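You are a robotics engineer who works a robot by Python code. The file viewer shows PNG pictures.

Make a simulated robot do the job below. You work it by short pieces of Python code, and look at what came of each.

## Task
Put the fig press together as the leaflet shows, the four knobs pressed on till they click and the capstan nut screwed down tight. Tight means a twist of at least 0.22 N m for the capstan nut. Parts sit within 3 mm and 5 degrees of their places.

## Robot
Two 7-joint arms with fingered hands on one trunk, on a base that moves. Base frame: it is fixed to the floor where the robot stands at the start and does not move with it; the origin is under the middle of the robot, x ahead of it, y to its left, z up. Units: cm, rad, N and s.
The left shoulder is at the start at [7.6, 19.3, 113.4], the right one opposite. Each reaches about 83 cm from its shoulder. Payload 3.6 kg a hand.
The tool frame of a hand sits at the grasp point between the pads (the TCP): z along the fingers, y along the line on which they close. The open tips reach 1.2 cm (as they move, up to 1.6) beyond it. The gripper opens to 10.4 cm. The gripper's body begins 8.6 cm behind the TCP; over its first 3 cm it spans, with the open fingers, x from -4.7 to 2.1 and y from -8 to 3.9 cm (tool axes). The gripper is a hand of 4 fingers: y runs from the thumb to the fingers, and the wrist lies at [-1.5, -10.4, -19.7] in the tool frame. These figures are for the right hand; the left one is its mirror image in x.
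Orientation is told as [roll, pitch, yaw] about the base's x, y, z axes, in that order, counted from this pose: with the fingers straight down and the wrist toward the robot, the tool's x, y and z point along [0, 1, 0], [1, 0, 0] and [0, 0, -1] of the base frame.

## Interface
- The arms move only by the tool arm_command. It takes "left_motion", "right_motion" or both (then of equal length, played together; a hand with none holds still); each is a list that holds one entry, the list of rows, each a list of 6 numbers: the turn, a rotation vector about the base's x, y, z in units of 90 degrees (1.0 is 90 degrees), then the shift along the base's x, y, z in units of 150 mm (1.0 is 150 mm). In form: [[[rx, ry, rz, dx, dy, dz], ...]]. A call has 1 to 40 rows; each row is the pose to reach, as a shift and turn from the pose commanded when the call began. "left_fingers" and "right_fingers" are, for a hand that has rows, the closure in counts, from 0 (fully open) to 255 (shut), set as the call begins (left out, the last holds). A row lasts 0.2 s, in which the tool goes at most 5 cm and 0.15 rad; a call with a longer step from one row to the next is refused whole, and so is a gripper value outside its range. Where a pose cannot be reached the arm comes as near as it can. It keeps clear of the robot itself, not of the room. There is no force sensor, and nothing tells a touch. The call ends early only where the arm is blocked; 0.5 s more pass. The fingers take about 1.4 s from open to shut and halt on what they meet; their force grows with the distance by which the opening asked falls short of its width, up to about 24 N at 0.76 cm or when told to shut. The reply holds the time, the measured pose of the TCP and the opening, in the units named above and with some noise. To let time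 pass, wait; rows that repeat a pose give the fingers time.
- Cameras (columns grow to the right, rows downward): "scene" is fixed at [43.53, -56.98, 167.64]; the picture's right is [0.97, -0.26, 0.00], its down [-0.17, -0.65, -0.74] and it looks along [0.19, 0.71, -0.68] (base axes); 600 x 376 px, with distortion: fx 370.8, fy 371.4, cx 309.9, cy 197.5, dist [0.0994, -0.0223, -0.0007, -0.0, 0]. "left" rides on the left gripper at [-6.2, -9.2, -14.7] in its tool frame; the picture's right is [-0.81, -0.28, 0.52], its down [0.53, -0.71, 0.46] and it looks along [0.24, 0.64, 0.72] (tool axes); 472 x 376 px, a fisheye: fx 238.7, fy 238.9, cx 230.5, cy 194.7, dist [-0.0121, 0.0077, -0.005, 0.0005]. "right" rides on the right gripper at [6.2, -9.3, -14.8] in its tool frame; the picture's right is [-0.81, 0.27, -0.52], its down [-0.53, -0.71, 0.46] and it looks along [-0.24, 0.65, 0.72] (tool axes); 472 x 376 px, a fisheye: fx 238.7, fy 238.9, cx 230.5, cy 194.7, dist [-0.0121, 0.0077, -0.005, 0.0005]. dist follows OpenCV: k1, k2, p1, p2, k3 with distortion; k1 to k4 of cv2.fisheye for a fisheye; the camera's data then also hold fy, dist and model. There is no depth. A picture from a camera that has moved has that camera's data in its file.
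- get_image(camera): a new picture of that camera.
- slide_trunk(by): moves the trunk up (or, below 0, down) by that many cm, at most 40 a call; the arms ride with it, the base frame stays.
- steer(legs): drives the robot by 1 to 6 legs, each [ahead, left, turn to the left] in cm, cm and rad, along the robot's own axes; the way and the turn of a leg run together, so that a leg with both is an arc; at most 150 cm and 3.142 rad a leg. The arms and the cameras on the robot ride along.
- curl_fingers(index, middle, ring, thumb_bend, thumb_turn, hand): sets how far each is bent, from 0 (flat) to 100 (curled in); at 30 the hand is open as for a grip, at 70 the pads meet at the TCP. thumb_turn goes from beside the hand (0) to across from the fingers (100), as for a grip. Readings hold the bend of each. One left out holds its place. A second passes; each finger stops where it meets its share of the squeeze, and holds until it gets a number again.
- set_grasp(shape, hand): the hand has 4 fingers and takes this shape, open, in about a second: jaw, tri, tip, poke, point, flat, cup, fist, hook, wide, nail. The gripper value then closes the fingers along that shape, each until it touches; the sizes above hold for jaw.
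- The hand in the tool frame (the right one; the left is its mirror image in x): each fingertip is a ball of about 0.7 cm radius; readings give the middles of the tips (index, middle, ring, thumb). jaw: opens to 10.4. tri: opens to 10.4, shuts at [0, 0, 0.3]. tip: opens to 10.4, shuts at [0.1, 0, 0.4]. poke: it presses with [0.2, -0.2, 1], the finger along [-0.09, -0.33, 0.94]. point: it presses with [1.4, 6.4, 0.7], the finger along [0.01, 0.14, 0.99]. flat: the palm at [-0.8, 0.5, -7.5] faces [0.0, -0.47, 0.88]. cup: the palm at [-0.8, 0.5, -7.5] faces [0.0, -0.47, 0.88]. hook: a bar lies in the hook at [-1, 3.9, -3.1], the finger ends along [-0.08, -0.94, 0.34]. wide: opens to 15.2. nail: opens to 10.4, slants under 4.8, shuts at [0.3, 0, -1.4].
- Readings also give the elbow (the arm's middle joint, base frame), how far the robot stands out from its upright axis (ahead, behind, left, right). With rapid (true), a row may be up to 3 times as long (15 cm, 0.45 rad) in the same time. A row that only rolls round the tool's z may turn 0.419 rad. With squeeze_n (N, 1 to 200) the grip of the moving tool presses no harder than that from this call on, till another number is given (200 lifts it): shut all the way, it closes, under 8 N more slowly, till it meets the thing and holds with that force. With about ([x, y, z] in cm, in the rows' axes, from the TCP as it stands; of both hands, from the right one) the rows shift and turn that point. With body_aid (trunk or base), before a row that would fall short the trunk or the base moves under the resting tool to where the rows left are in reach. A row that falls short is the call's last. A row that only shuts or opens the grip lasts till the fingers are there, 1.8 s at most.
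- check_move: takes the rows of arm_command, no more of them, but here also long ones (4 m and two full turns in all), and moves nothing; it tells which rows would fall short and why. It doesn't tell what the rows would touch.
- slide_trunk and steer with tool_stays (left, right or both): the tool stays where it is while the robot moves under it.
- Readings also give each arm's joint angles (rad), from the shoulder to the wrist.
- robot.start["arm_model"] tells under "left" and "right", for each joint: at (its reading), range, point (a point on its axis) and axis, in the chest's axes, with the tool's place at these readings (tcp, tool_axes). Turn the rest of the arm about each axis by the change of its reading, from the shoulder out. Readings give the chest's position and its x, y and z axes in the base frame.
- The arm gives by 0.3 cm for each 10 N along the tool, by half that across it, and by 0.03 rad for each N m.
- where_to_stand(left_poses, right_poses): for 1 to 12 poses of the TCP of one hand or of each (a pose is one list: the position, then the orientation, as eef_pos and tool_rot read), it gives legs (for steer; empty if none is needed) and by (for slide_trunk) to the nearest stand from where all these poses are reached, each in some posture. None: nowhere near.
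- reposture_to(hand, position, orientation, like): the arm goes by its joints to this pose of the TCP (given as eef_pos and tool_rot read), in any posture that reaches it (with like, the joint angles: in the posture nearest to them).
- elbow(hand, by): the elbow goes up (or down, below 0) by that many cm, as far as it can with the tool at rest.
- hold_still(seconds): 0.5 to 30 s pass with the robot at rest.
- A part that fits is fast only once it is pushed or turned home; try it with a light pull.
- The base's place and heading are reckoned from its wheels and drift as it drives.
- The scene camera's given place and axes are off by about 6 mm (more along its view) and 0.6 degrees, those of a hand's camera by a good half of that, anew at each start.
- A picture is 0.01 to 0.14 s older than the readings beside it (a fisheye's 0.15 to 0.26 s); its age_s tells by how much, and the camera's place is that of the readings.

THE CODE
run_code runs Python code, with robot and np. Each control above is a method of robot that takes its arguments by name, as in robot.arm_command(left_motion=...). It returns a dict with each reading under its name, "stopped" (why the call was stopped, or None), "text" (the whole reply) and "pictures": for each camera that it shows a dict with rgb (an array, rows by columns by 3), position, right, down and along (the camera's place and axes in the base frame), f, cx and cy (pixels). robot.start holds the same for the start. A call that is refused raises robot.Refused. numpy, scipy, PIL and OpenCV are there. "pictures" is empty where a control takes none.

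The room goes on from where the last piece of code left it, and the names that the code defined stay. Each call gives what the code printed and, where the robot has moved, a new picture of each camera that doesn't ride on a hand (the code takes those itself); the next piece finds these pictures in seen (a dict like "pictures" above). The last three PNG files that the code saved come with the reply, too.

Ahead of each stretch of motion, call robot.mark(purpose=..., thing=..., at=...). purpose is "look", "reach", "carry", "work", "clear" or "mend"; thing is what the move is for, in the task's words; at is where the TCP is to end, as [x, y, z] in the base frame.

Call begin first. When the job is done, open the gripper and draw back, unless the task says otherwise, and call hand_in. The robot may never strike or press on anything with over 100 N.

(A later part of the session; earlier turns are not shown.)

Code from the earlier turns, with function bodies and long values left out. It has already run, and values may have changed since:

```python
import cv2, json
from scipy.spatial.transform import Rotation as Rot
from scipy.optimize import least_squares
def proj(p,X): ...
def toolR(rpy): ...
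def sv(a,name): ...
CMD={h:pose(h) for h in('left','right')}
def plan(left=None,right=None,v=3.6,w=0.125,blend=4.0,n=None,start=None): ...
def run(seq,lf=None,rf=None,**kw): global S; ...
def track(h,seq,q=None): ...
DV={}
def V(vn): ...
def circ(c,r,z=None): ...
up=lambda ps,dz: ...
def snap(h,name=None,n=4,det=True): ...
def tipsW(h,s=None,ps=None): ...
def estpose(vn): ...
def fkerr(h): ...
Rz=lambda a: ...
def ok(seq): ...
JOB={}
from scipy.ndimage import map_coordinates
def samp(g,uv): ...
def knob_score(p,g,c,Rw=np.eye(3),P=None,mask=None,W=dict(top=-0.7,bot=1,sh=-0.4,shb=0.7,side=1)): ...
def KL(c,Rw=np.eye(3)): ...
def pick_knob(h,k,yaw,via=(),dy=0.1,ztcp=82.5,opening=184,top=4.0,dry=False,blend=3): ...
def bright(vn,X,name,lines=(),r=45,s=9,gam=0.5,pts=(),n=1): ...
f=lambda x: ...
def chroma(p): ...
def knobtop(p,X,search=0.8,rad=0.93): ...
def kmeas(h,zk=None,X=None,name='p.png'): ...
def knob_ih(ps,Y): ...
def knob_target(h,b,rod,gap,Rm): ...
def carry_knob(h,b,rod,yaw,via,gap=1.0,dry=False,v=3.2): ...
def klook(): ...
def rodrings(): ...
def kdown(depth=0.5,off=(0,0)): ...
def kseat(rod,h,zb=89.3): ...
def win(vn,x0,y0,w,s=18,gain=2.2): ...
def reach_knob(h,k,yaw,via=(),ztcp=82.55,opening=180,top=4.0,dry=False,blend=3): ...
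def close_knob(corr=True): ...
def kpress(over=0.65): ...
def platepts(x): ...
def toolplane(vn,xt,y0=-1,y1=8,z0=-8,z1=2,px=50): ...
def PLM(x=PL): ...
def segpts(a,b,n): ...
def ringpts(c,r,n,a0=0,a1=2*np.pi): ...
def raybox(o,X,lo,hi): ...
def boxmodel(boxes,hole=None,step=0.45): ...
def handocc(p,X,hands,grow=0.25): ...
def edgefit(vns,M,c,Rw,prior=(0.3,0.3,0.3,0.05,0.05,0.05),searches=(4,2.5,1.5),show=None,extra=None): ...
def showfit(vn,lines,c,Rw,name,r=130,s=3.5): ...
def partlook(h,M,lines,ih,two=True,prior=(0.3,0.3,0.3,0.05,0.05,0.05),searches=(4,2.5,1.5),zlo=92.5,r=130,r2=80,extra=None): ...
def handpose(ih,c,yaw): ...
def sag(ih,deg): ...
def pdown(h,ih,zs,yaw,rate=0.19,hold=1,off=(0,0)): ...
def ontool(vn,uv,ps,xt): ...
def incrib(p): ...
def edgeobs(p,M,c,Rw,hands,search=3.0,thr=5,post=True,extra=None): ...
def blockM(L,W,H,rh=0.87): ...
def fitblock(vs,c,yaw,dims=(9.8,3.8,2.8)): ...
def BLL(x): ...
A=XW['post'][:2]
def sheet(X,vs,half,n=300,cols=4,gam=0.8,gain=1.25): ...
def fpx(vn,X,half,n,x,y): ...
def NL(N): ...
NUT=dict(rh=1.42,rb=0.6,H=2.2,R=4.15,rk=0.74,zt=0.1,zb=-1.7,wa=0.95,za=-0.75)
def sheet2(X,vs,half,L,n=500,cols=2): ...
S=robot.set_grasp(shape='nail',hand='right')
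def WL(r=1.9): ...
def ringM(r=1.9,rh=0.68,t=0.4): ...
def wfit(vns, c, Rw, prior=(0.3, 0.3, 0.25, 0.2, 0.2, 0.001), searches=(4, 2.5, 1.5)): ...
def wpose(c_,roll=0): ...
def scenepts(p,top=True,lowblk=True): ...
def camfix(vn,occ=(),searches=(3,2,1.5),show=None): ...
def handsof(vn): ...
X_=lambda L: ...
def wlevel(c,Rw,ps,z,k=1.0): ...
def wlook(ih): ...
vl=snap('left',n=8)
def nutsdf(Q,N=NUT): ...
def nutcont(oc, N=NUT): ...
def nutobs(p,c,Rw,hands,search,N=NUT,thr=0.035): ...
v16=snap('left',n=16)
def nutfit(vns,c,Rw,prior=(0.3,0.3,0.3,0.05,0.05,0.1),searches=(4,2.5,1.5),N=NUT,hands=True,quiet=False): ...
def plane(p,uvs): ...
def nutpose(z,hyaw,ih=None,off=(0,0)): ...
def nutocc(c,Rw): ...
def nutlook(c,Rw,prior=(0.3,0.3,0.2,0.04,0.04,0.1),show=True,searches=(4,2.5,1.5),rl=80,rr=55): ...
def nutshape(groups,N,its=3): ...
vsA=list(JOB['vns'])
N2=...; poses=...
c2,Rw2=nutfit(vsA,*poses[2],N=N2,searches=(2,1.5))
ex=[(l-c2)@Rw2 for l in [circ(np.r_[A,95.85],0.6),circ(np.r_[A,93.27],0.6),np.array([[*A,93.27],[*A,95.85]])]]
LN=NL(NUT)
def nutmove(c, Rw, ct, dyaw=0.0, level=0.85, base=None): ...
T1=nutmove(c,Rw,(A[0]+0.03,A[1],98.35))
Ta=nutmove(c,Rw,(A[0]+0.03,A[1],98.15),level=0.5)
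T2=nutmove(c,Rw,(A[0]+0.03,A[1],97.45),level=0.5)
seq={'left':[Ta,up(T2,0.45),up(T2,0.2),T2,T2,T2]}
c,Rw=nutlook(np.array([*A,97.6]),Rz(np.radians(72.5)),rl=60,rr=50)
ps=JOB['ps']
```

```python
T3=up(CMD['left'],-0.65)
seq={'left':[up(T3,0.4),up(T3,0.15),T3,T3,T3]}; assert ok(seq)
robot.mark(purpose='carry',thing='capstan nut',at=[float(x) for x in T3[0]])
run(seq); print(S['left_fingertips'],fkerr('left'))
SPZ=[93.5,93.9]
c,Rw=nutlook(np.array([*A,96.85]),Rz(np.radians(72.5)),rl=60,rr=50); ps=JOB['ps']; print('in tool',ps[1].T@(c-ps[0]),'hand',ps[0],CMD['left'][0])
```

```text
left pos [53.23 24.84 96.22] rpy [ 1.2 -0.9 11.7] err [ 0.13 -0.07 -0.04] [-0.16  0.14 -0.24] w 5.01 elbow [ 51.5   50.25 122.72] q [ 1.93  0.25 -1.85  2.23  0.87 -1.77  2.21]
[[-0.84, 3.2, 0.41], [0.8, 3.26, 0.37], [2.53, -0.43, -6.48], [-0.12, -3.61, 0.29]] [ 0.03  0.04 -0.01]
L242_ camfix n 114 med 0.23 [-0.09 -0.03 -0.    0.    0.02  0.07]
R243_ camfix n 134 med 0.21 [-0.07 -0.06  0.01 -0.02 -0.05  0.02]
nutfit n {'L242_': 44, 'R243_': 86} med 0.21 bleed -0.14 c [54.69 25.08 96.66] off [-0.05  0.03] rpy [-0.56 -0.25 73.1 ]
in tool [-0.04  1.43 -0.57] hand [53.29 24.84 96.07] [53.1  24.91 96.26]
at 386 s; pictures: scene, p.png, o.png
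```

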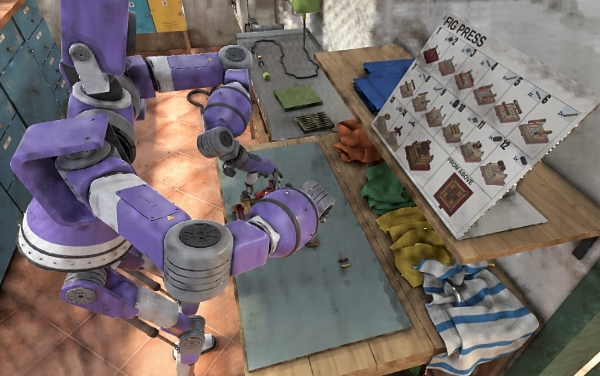

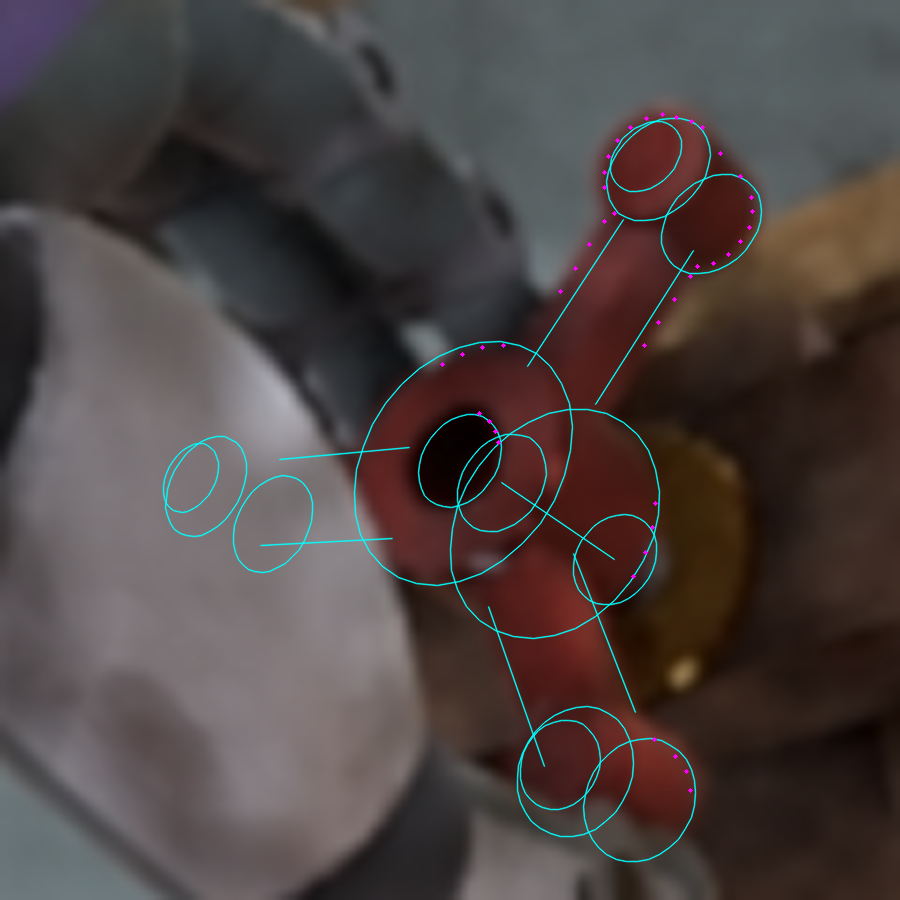

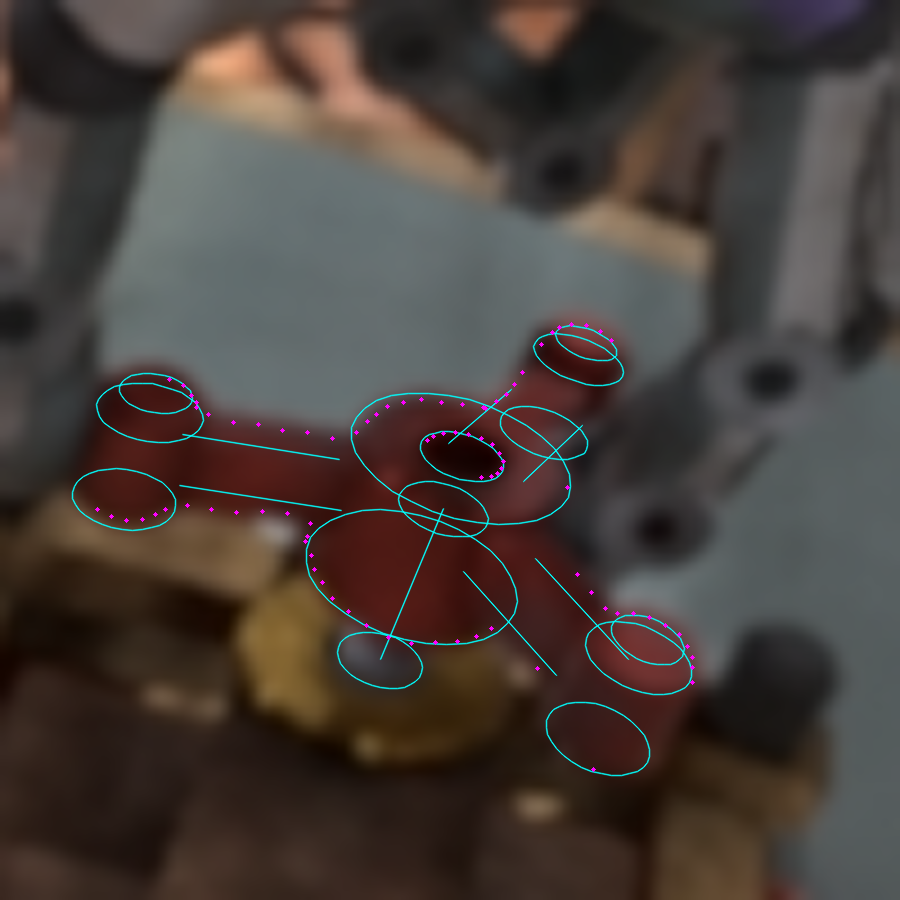

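```python
T3=up(CMD['left'],-0.65)
seq={'left':[up(T3,0.4),up(T3,0.15),T3,T3,T3]}; assert ok(seq)
robot.mark(purpose='carry',thing='capstan nut',at=[float(x) for x in T3[0]])
run(seq); print(S['left_fingertips'],fkerr('left'))
SPZ=[93.3,93.4]
c,Rw=nutlook(np.array([*A,96.2]),Rz(np.radians(72.5)),rl=60,rr=50); ps=JOB['ps']; print('in tool',ps[1].T@(c-ps[0]),'hand',ps[0],CMD['left'][0])
```

```text
left pos [53.18 24.82 95.94] rpy [ 1.1 -0.7 11.7] err [ 0.08 -0.09  0.33] [-0.29  0.23 -0.3 ] w 5.01 elbow [ 51.54  50.47 122.13] q [ 1.92  0.25 -1.86  2.23  0.85 -1.77  2.21]
[[-0.84, 3.2, 0.41], [0.8, 3.26, 0.37], [2.53, -0.43, -6.48], [-0.12, -3.61, 0.29]] [0.08 0.   0.27]
L244_ camfix n 109 med 0.28 [-0.02 -0.04 -0.07 -0.03  0.03  0.14]
R245_ camfix n 130 med 0.2 [-0.06 -0.08  0.05  0.01 -0.07  0.01]
nutfit n {'L244_': 40, 'R245_': 79} med 0.19 bleed -0.13 c [54.82 25.09 96.3 ] off [0.08 0.05] rpy [-0.11  0.24 73.1 ]
in tool [-0.04  1.55 -0.48] hand [53.3  24.82 95.8 ] [53.1  24.91 95.61]
at 387 s; pictures: scene, p.png, o.png
```

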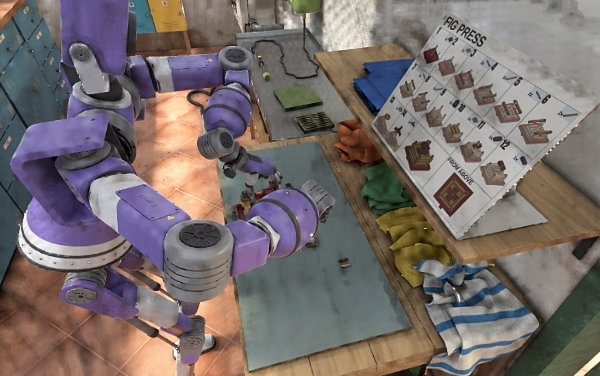

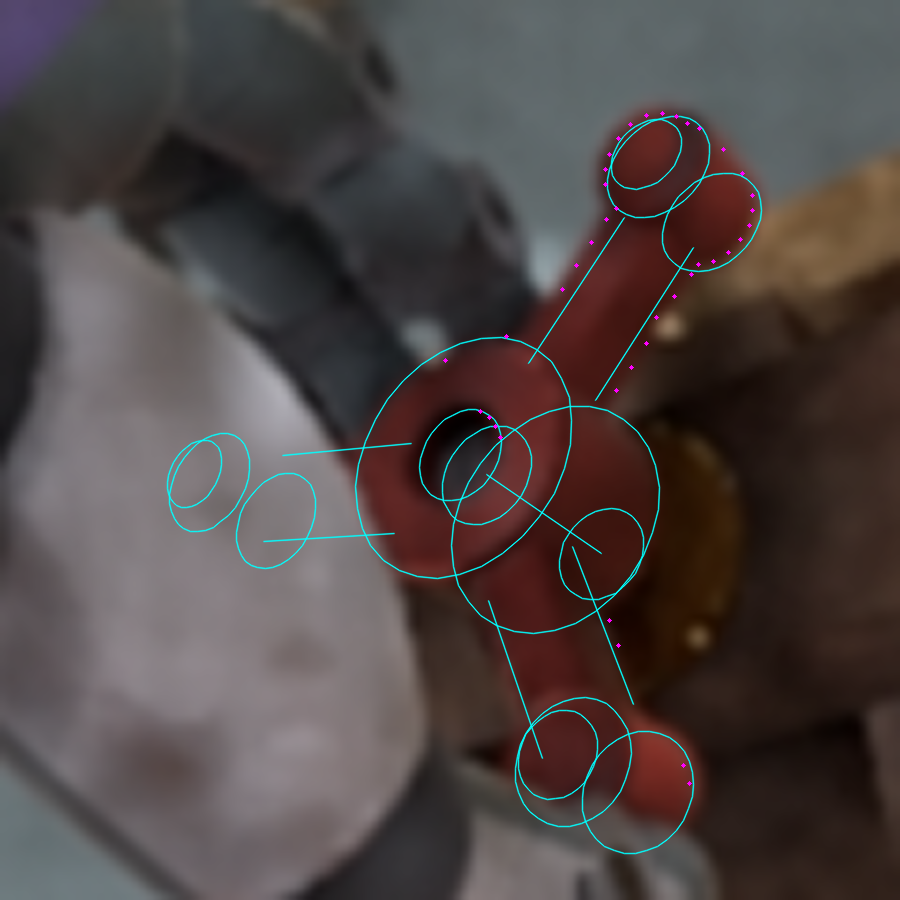

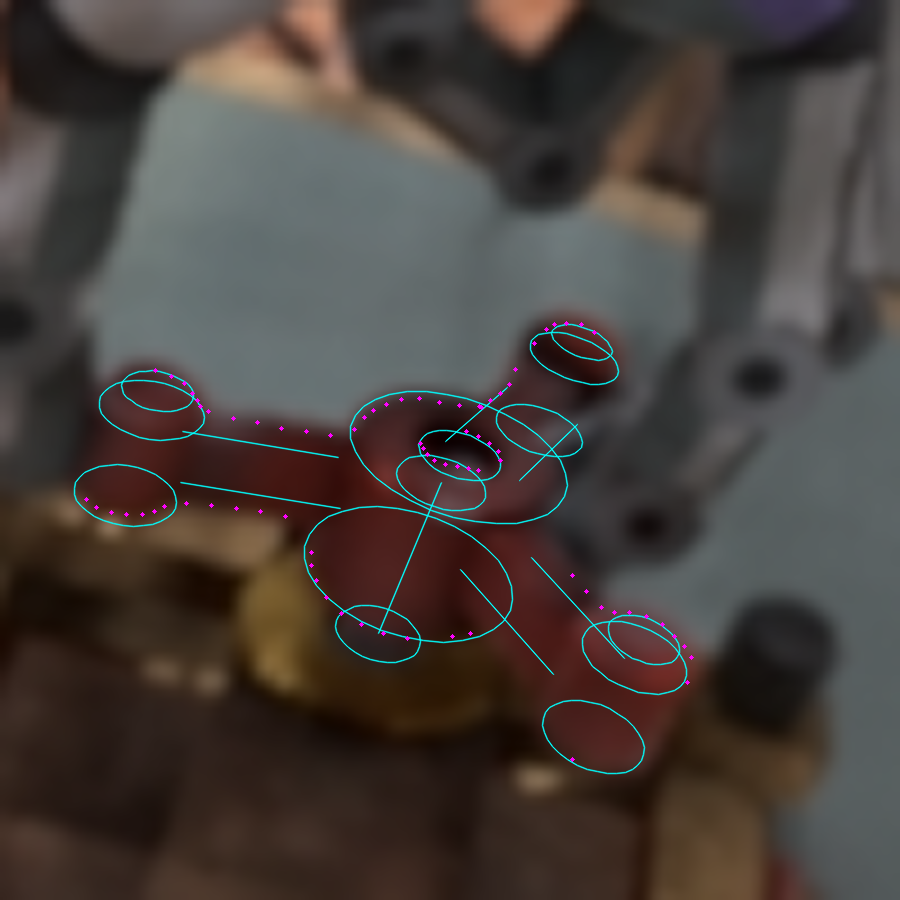

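```python
Z_START=c[2]; YAW_START=np.degrees(np.arctan2(Rw[1,0],Rw[0,0]))
def turned(base,ax,deg,dz=0.0):
    Q=Rz(np.radians(deg)); a=np.r_[ax[:2],base[0][2]]; return (a+Q@(base[0]-a)+[0,0,dz],Q@base[1])
def ease(tot,step=8.0):
    n=int(np.ceil(abs(tot)/step))+1; w=np.ones(n); w[0]=w[-1]=0.5; return np.cumsum(w)/w.sum()*tot
B0=CMD['left']; AXC=B0[0]+B0[1]@np.array([-0.02,1.55,-0.5]); print(AXC)
TOT=-168
seq={'left':[turned(B0,AXC,d,0.04) for d in ease(TOT)]}; seq['left']+=[seq['left'][-1]]*2
tr=track('left',seq['left']); print(len(seq['left']),np.round(tr[-1][0],2),max(e for q,e,p in tr),np.round(tr[-1][2][5]))
assert ok(seq)
robot.mark(purpose='work',thing='capstan nut',at=[float(x) for x in seq['left'][-1][0]])
run(seq); print(S['left_fingertips'],fkerr('left'))
c,Rw=nutlook(np.array([*A,96.1]),Rz(np.radians(YAW_START+TOT)),rl=60,rr=50); ps=JOB['ps']; print('in tool',ps[1].T@(c-ps[0]),'hand',ps[0],CMD['left'][0])
```

```text
[54.61 25.2  96.14]
24 [ 1.93  0.32 -1.84  1.43  2.29 -1.37 -1.8 ] 0.019920269640561178 [ 66.  29. 115.]
left pos [56.19 25.7  95.79] rpy [   1.4   -1.1 -156. ] err [ 0.16 -0.1   0.14] [-0.07  0.04  0.06] w 4.94 elbow [ 51.17  52.7  123.03] q [ 1.93  0.33 -1.83  1.42  2.28 -1.38 -1.79]
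[[-0.96, 3.09, 0.44], [0.89, 3.02, 0.5], [2.53, -0.43, -6.48], [-0.01, -3.75, 0.29]] [ 0.15 -0.12  0.13]
L246_ camfix n 100 med 0.35 [-0.07 -0.04  0.13 -0.04  0.04 -0.14]
R247_ camfix n 144 med 0.22 [-0.03 -0.07  0.04 -0.01 -0.02  0.04]
nutfit n {'L246_': 34, 'R247_': 63} med 0.23 bleed -0.28 c [54.78 24.95 96.19] off [ 0.04 -0.1 ] rpy [ -0.67   2.76 -94.04]
in tool [ 0.13  1.46 -0.33] hand [56.07 25.64 95.83] [56.03 25.8  95.65]
at 393 s; pictures: scene, p.png, o.png
```

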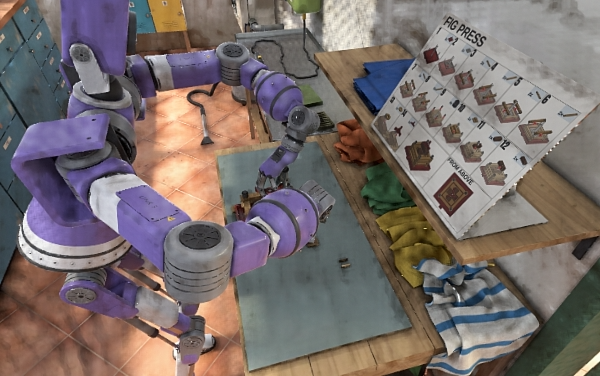

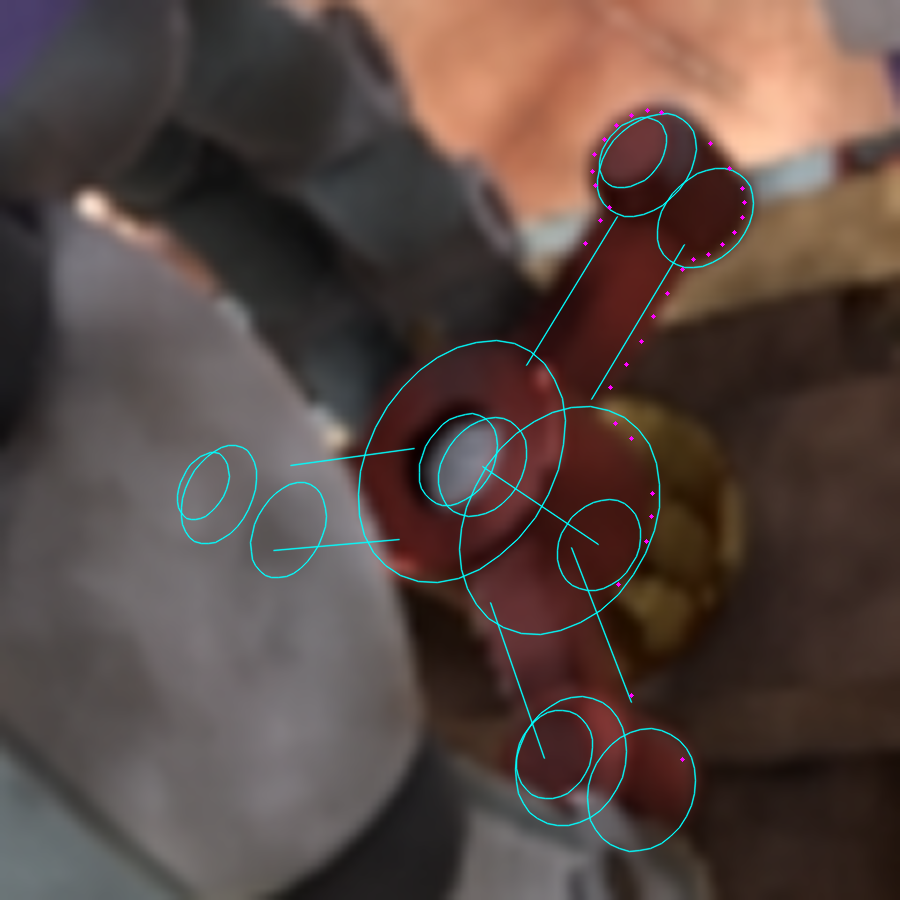

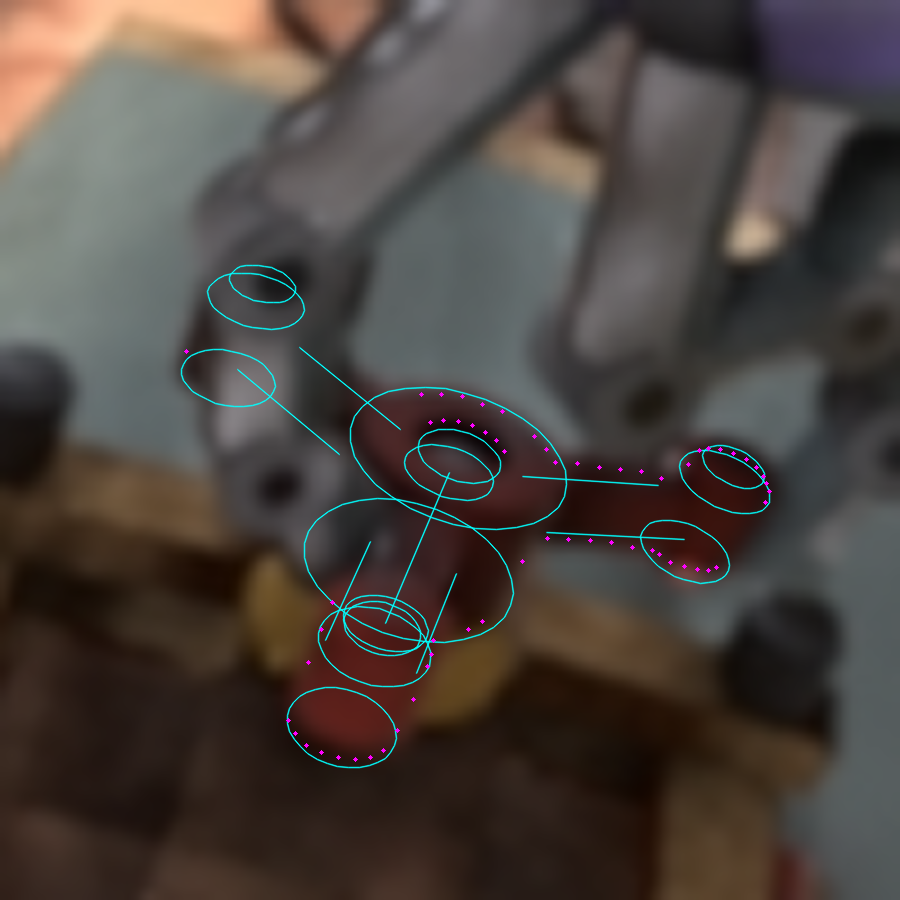

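```python
YD=np.radians(-156); RD=toolR([0,0,YD]); TH=np.array([0,-5.25,0.22]); AXD=np.array([54.64,25.17])
def dialpose(r,ang,zb,R_=None):
    R_=RD if R_ is None else R_; a=np.radians(ang); return (np.array([AXD[0]+r*np.cos(a),AXD[1]+r*np.sin(a),zb])-R_@TH,R_)
NY=-94.5; NZ=96.17; PITCH=0.32; RDIAL=3.05
c0=CMD['left']; zb=NZ-0.78
rows=[up(c0,0.08),dialpose(6.75,25,zb+0.08)]+[dialpose(r,a,zb) for r,a in((6.45,35),(5.7,47),(4.7,59),(3.75,66),(3.15,62))]
angs=list(np.linspace(48,51-360+30,17))+[51-360+10,51-360]
rows+=[dialpose(RDIAL,a,zb+PITCH*min(0,a-51)/360) for a in angs]; rows+=[rows[-1]]*2
tips=np.array([[-0.7,5.1,0.35],[1.0,5.1,0.4],TH])
for i,p in enumerate(rows[:12]):
    print(i,p[0],(nutsdf((p[0]+tips@p[1].T-np.r_[AXD,NZ])@Rz(np.radians(NY)))-0.7).round(2))
print('finger radius min',min(np.linalg.norm((p[0]+tips[:2]@p[1].T)[:,:2]-AXD,axis=1).min() for p in rows[6:]))
seq={'left':rows}; tr=track('left',rows); print(len(rows),ok(seq),max(e for q,e,p in tr),np.round(np.min([q for q,e,p in tr],0),2),np.round(np.max([q for q,e,p in tr],0),2),max(p[5][0] for q,e,p in tr))
print('fingers min y',min((p[0]+tips[:2]@p[1].T)[:,1].min() for p in rows),'right tips',tipsW('right'))
```

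```text
0 [56.03 25.8  95.73] [1.41 1.39 1.44]
1 [55.96 25.89 95.69] [1.37 1.47 1.41]
2 [55.13 26.73 95.61] [1.06 1.87 1.25]
3 [53.73 27.2  95.61] [1.7  2.35 1.11]
4 [52.26 27.06 95.61] [3.06 3.37 1.23]
5 [51.37 26.46 95.61] [4.12 4.43 1.16]
6 [51.32 25.82 95.61] [4.47 4.92 0.59]
7 [51.88 25.3  95.61] [ 4.31  4.96 -0.11]
8 [52.55 24.45 95.59] [ 4.43  4.67 -1.16]
9 [52.87 23.41 95.57] [ 5.07  4.4  -0.32]
10 [52.81 22.33 95.55] [5.1  4.7  0.63]
11 [52.38 21.34 95.53] [5.65 5.46 0.9 ]
finger radius min 7.350711792539696
28 True 0.018193571714101277 [ 1.93  0.22 -1.88  1.43  2.2  -1.38 -1.79] [ 1.96  0.41 -1.83  1.81  2.27 -1.15 -1.5 ] 66.32361244728631
fingers min y 17.00862823510522 right tips [[ 64.41  10.19  97.03]
 [ 63.59   6.37 100.67]
 [ 64.9    5.46 101.47]
 [ 61.63   4.04  97.02]]
at 393 s; pictures: scene
```

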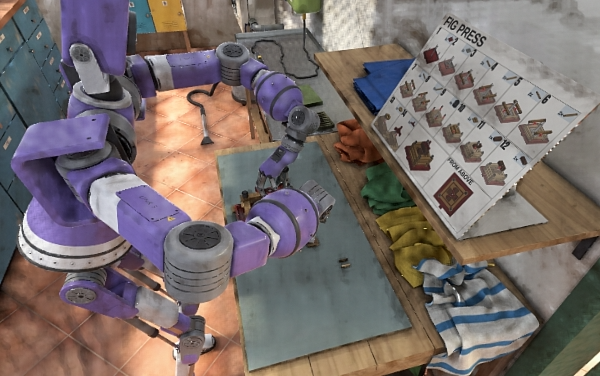

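```python
robot.mark(purpose='work',thing='capstan nut',at=[float(x) for x in rows[-1][0]])
run(seq,lf=40,squeeze_n=200); print(S['left_fingertips'],S['left_bend'],fkerr('left'))
TURN=-168-360
c,Rw=nutlook(np.array([*A,95.9]),Rz(np.radians(NY)),prior=(0.08,0.08,0.3,0.01,0.01,0.15),searches=(5,3,2,1.5),rl=80,rr=50); ps=JOB['ps']; print('hand',ps[0],CMD['left'][0])
tw=tipsW('left',ps=ps); print('thumb polar',np.linalg.norm(tw[3,:2]-A),np.degrees(np.arctan2(*(tw[3,:2]-A)[::-1])),tw[3,2])
bright(JOB['vns'][1],c-[0,0,1.5],'s.png',[],r=60,s=7.5)
```

```text
left pos [51.67 25.46 95.42] rpy [   0.1    0.1 -155.9] err [-0.09  0.06  0.13] [-0.06 -0.15  0.1 ] w 8.96 elbow [ 50.74  53.87 123.4 ] q [ 1.95  0.36 -1.87  1.63  2.24 -1.27 -1.66]
[[-0.86, 5.06, 0.43], [0.88, 5.09, 0.4], [2.46, -0.68, -5.52], [0.01, -5.17, 0.32]] [36.0, 36.0, 95.0, 35.0, 98.0] [-0.05  0.06 -0.01]
L248_ camfix n 120 med 0.38 [-0.12 -0.07  0.03 -0.01  0.01 -0.02]
R249_ camfix n 145 med 0.19 [-0.05 -0.07  0.02 -0.   -0.07  0.04]
nutfit n {'L248_': 33, 'R249_': 93} med 0.26 bleed -0.21 c [54.77 25.01 96.08] off [ 0.02 -0.03] rpy [ -0.08   0.36 -85.57]
hand [51.51 25.34 95.33] [51.76 25.4  95.29]
thumb polar 2.8120192894197484 57.88600786493597 95.02745773806984
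at 400 s; pictures: scene, p.png, o.png, s.png
```

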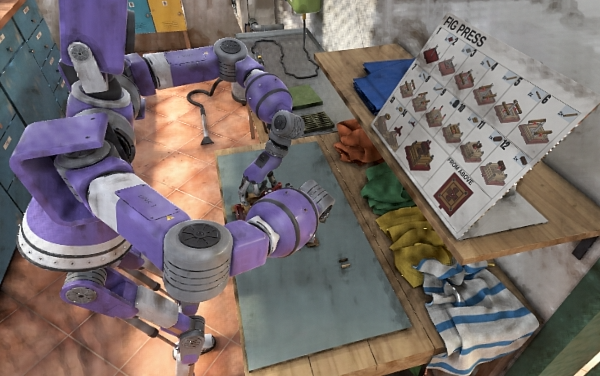

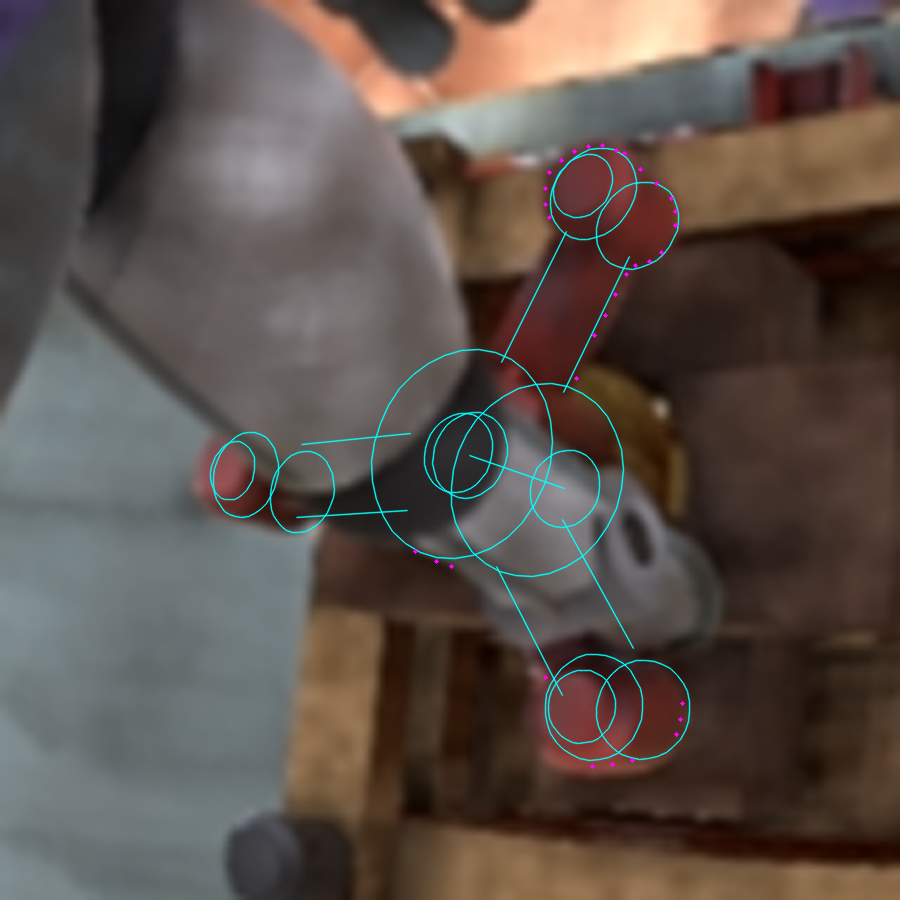

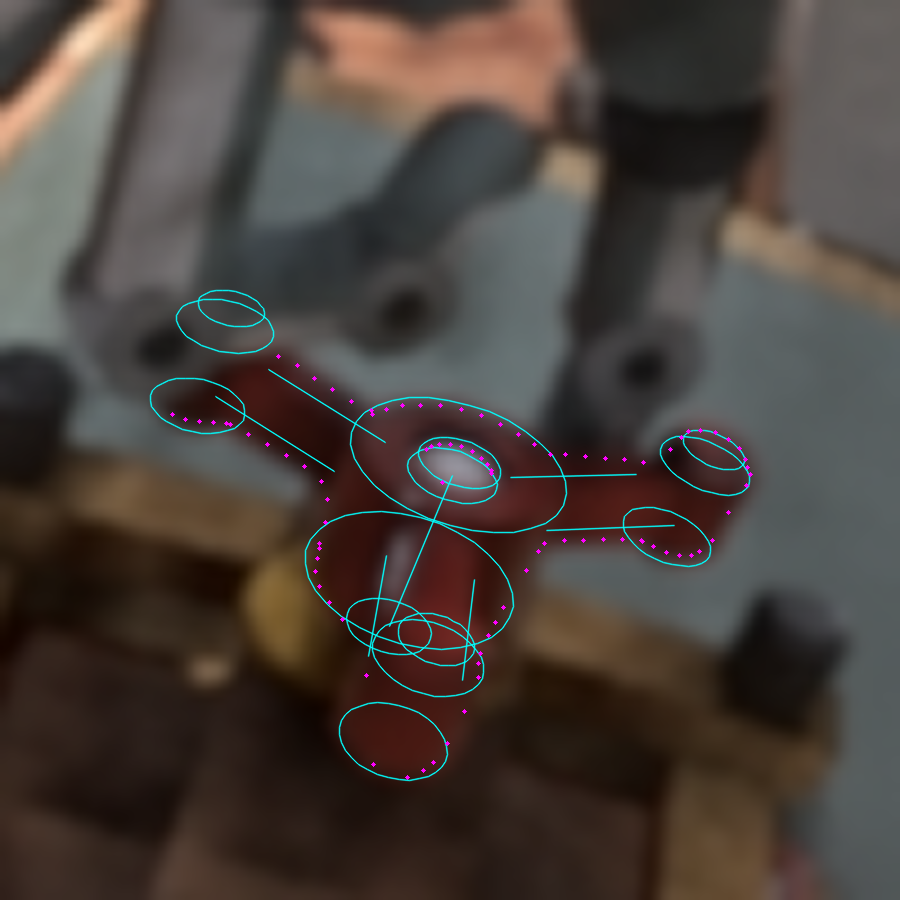

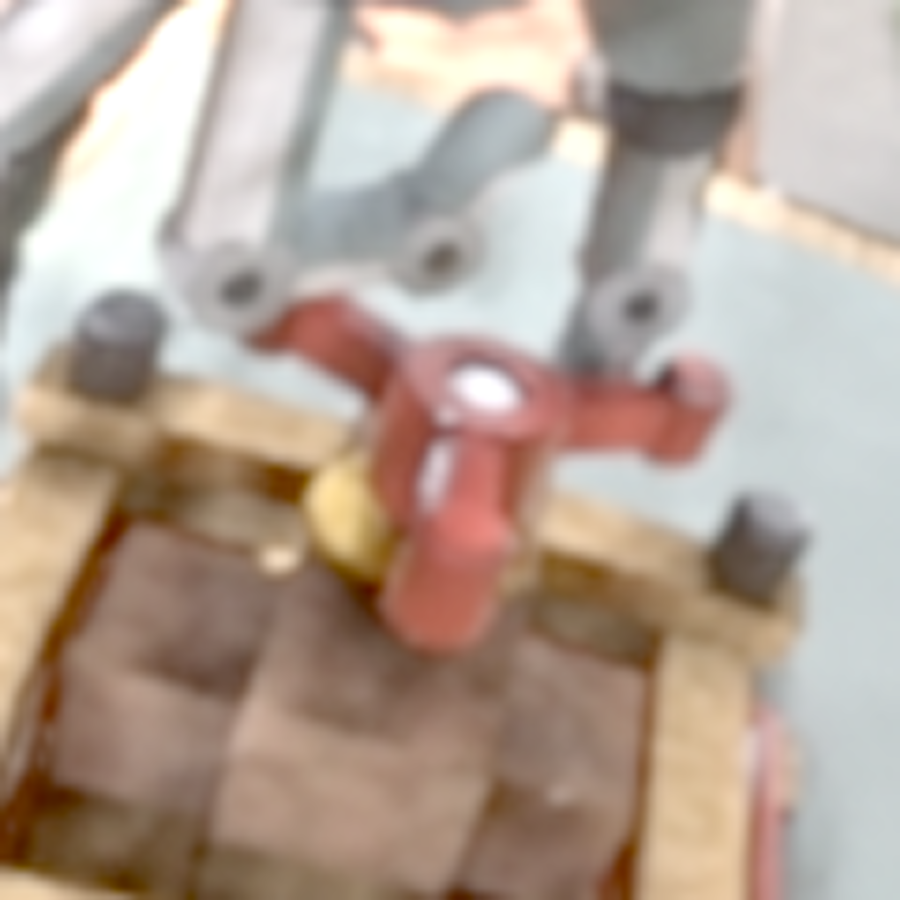

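```python
for v,z,yw in(('R243_',96.66,73),('R245_',96.3,73),('R247_',96.1,-94),('R249_',95.95,-86)):
    nutfit([v],np.array([*A,z]),Rz(np.radians(yw)),prior=(0.05,0.01,0.3,0.004,0.004,0.1),searches=(3,2,1.5))
ims=[]
for v in('R245_','R247_','R249_'):
    p=V(v); g=np.arange(-4.5,4.5,0.02); X=np.stack(np.meshgrid(A[0]+g,95.0-g*0.7),-1); P3=np.stack([X[...,0],np.full(X.shape[:2],A[1]),X[...,1]],-1)
    m=proj(p,P3.reshape(-1,3)).reshape(len(g),len(g),2).astype(np.float32); im=cv2.remap(p['f32'].astype(np.float32),m[...,0],m[...,1],cv2.INTER_CUBIC)
    im=np.clip((np.clip(im,0,255)/160)**0.6*255,0,255).astype(np.uint8).copy()
    for z in(97,96.5,96,95.5,95,94.5,94,93.5,93): y=int(((95.0-z)/0.7+4.5)/0.02); cv2.line(im,(0,y),(25,y),(0,255,255),1); cv2.line(im,(215,y),(235,y),(0,255,255),1); cv2.putText(im,str(z),(27,y+4),0,0.35,(0,255,255),1)
    ims.append(im)
sv(np.hstack(ims),'p.png')
```

```text
nutfit n {'R243_': 88} med 0.19 bleed -0.17 c [54.73 25.04 96.67] off [-0.02 -0.  ] rpy [-0.04 -0.02 73.44]
nutfit n {'R245_': 84} med 0.17 bleed -0.22 c [54.8  25.04 96.34] off [ 0.05 -0.  ] rpy [-0.05  0.01 73.2 ]
nutfit n {'R247_': 62} med 0.29 bleed -0.38 c [54.76 25.04 96.21] off [ 0.01 -0.  ] rpy [ -0.03   0.02 -93.86]
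nutfit n {'R249_': 92} med 0.2 bleed -0.34 c [54.77 25.04 96.06] off [0.02 0.  ] rpy [  0.01   0.05 -85.64]
at 400 s; pictures: p.png
```

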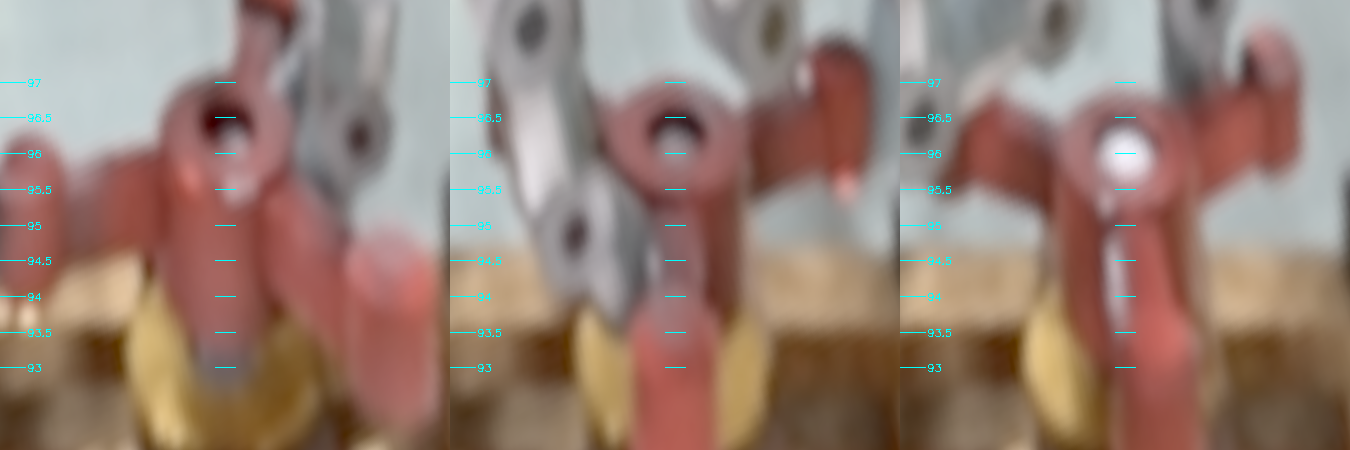

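```python
PHI=51.0; ZB=96.06-0.85; PITCH=0.2; HIST=[(0,96.34),(-167,96.21),(-519,96.06)]
AXD=np.array([54.72,25.14])
def dial(deg,step=22.0,hold=2,r=None):
    global PHI,ZB
    r=r or RDIAL; ds=ease(deg,step); rows=[dialpose(r,PHI+d,ZB+PITCH*d/360) for d in ds]; rows+=[rows[-1]]*hold
    seq={'left':rows}; assert ok(seq)
    robot.mark(purpose='work',thing='capstan nut',at=[float(x) for x in rows[-1][0]])
    run(seq); PHI+=deg; ZB+=PITCH*deg/360; print(S['left_fingertips'],S['left_bend'],fkerr('left'))
def side(v,half=4.5,zc=95.0):
    p=V(v); g=np.arange(-half,half,half/225); X=np.stack(np.meshgrid(A[0]+g,zc-g),-1); P3=np.stack([X[...,0],np.full(X.shape[:2],A[1]),X[...,1]],-1)
    m=proj(p,P3.reshape(-1,3)).reshape(len(g),len(g),2).astype(np.float32); im=cv2.remap(p['f32'].astype(np.float32),m[...,0],m[...,1],cv2.INTER_CUBIC)
    im=np.clip((np.clip(im,0,255)/160)**0.6*255,0,255).astype(np.uint8).copy()
    for z in np.arange(92,97.1,0.5): y=int(((zc-z)+half)*225/half); cv2.line(im,(0,y),(15,y),(0,255,255),1); cv2.line(im,(220,y),(230,y),(0,255,255),1); cv2.putText(im,str(z),(17,y+4),0,0.35,(0,255,255),1)
    return im
SIDE=['R245_','R249_']
def measure(z,total,sig=0.15):
    global c,Rw
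    vs=[snap('left',n=10),snap('right',n=16)]; c=np.array([*A,z]); Rw=Rz(np.radians(73.2+total))
    for v in vs: DV[v]=np.zeros(6); camfix(v,occ=[nutocc(c,Rw)])
    c,Rw=nutfit(vs[1:],c,Rw,prior=(0.05,0.01,0.3,0.004,0.004,sig),searches=(5,3,2,1.5)); zr=c[2]
    c,Rw=nutfit(vs,c,Rw,prior=(0.05,0.05,0.3,0.004,0.004,0.1),searches=(3,2,1.5))
    yw=np.degrees(np.arctan2(Rw[1,0],Rw[0,0]))-73.2; yw=total+((yw-total+60)%120-60); HIST.append((round(yw,1),round(zr,2),round(c[2],2),PHI)); JOB.update(vns=vs,c=c,Rw=Rw)
    ps=estpose(vs[0]); tw=tipsW('left',ps=ps)
    print('HIST',HIST[-4:],'thumb polar',np.linalg.norm(tw[3,:2]-A).round(2),np.degrees(np.arctan2(*(tw[3,:2]-A)[::-1])).round(1),'cmd',(PHI+180)%360-180,'z',tw[3,2].round(2))
    SIDE.append(vs[1]); showfit(vs[0],LN,c,Rw,'p.png',r=100,s=4); sv(np.hstack([side(v) for v in SIDE[-3:]]),'o.png')
dial(-424)
measure(95.83,-519-424)
```

```text
left pos [52.88 22.41 95.21] rpy [   0.1    0.1 -155.9] err [-0.02  0.09  0.02] [-0.06 -0.15  0.1 ] w 8.88 elbow [ 51.16  50.56 123.1 ] q [ 1.94  0.26 -1.86  1.51  2.27 -1.28 -1.67]
[[-0.86, 5.06, 0.43], [0.88, 5.09, 0.4], [2.46, -0.68, -5.52], [0.24, -5.3, 0.37]] [36.0, 36.0, 95.0, 36.0, 99.0] [-0.01  0.12 -0.1 ]
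L250_ camfix n 107 med 0.35 [-0.17  0.02  0.05  0.03  0.11 -0.11]
R251_ camfix n 120 med 0.21 [-0.06 -0.12  0.07 -0.01 -0.07 -0.02]
nutfit n {'R251_': 29} med 0.2 bleed -0.03 c [54.74 25.04 95.95] off [-0.01  0.  ] rpy [  -0.     -0.01 -153.8 ]
nutfit n {'L250_': 58, 'R251_': 33} med 0.31 bleed -0.27 c [54.75 25.02 95.94] off [-0.   -0.03] rpy [   0.02   -0.06 -152.61]
HIST [(0, 96.34), (-167, 96.21), (-519, 96.06), (np.float64(-945.8), np.float64(95.95), np.float64(95.94), -373.0)] thumb polar 3.06 -13.5 cmd -13.0 z 94.85
at 405 s; pictures: scene, p.png, o.png
```

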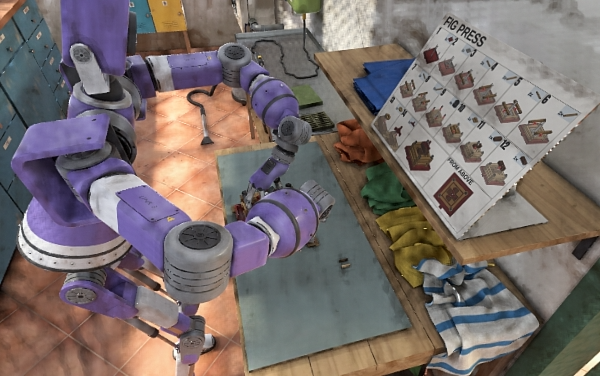

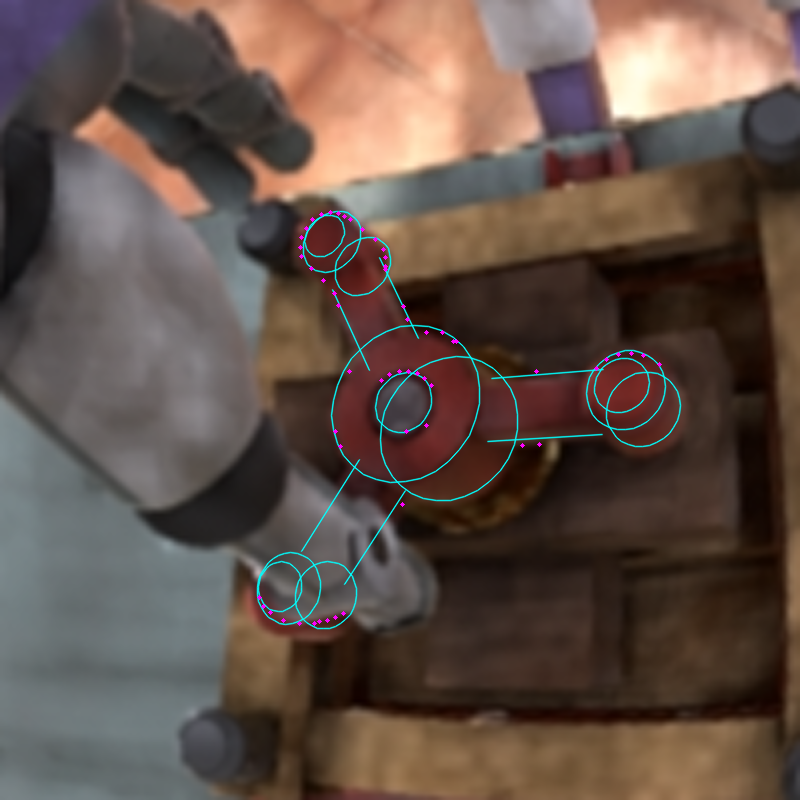

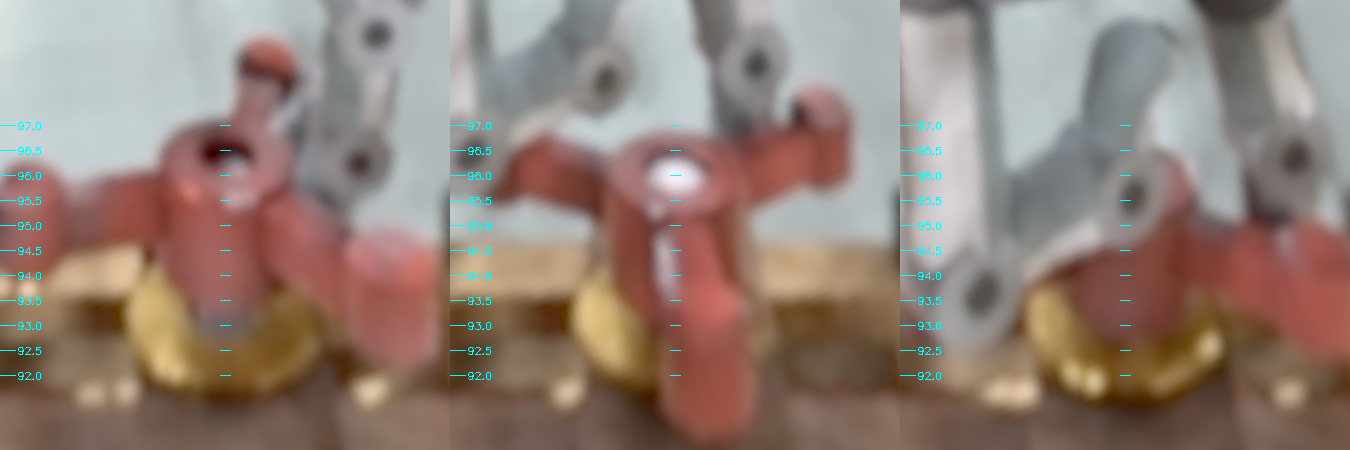

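```python
def prof(v,ang,r0=1.3):
    # height of the hub's lower edge, assuming it lies at radius r0 on the side facing the camera
    p=V(v); d=(p['position'][:2]-A); a0=np.arctan2(d[1],d[0]); zs=np.arange(92.0,95.6,0.03); out=0
    for da in ang:
        e=A+r0*np.array([np.cos(a0+da),np.sin(a0+da)]); uv=proj(p,np.c_[np.tile(e,(len(zs),1)),zs]); out=out+np.stack([map_coordinates(p['f32'][...,k],[uv[:,1],uv[:,0]],order=3) for k in range(3)],1)/len(ang)
    return zs,out
import io
im=np.full((500,1200,3),255,np.uint8)
for v,col in(('R241_',(0,160,0)),('R243_',(0,160,160)),('R245_',(0,0,255)),('R251_',(255,0,0))):
    zs,o=prof(v,[-0.2,-0.1,0,0.1,0.2]); y=(o[:,1]-0.35*o[:,0])/o.sum(1)
    cv2.polylines(im,[np.c_[(zs-92)*330,450-y*1500].astype(np.int32)],False,col,2)
    g=-np.gradient(y); m=zs>93.0; j=np.argmax(g*m); print(v,'edge',zs[j].round(2))
for z in np.arange(92,95.6,0.25): cv2.putText(im,str(z),(int((z-92)*330)-15,495),0,0.45,(0,0,0),1); cv2.line(im,(int((z-92)*330),0),(int((z-92)*330),480),(220,220,220),1)
sv(im,'p.png')
bright('L250_',np.r_[A,95],'o.png',[],r=45,s=10)
bright('R251_',np.r_[A,94],'s.png',[circ(np.r_[A,93.27],1.3),circ(np.r_[A,93.27],2.0)],r=35,s=12)
```

```text
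R241_ edge 95.09
R243_ edge 94.55
R245_ edge 94.19
R251_ edge 93.5
at 405 s; pictures: p.png, o.png, s.png
```

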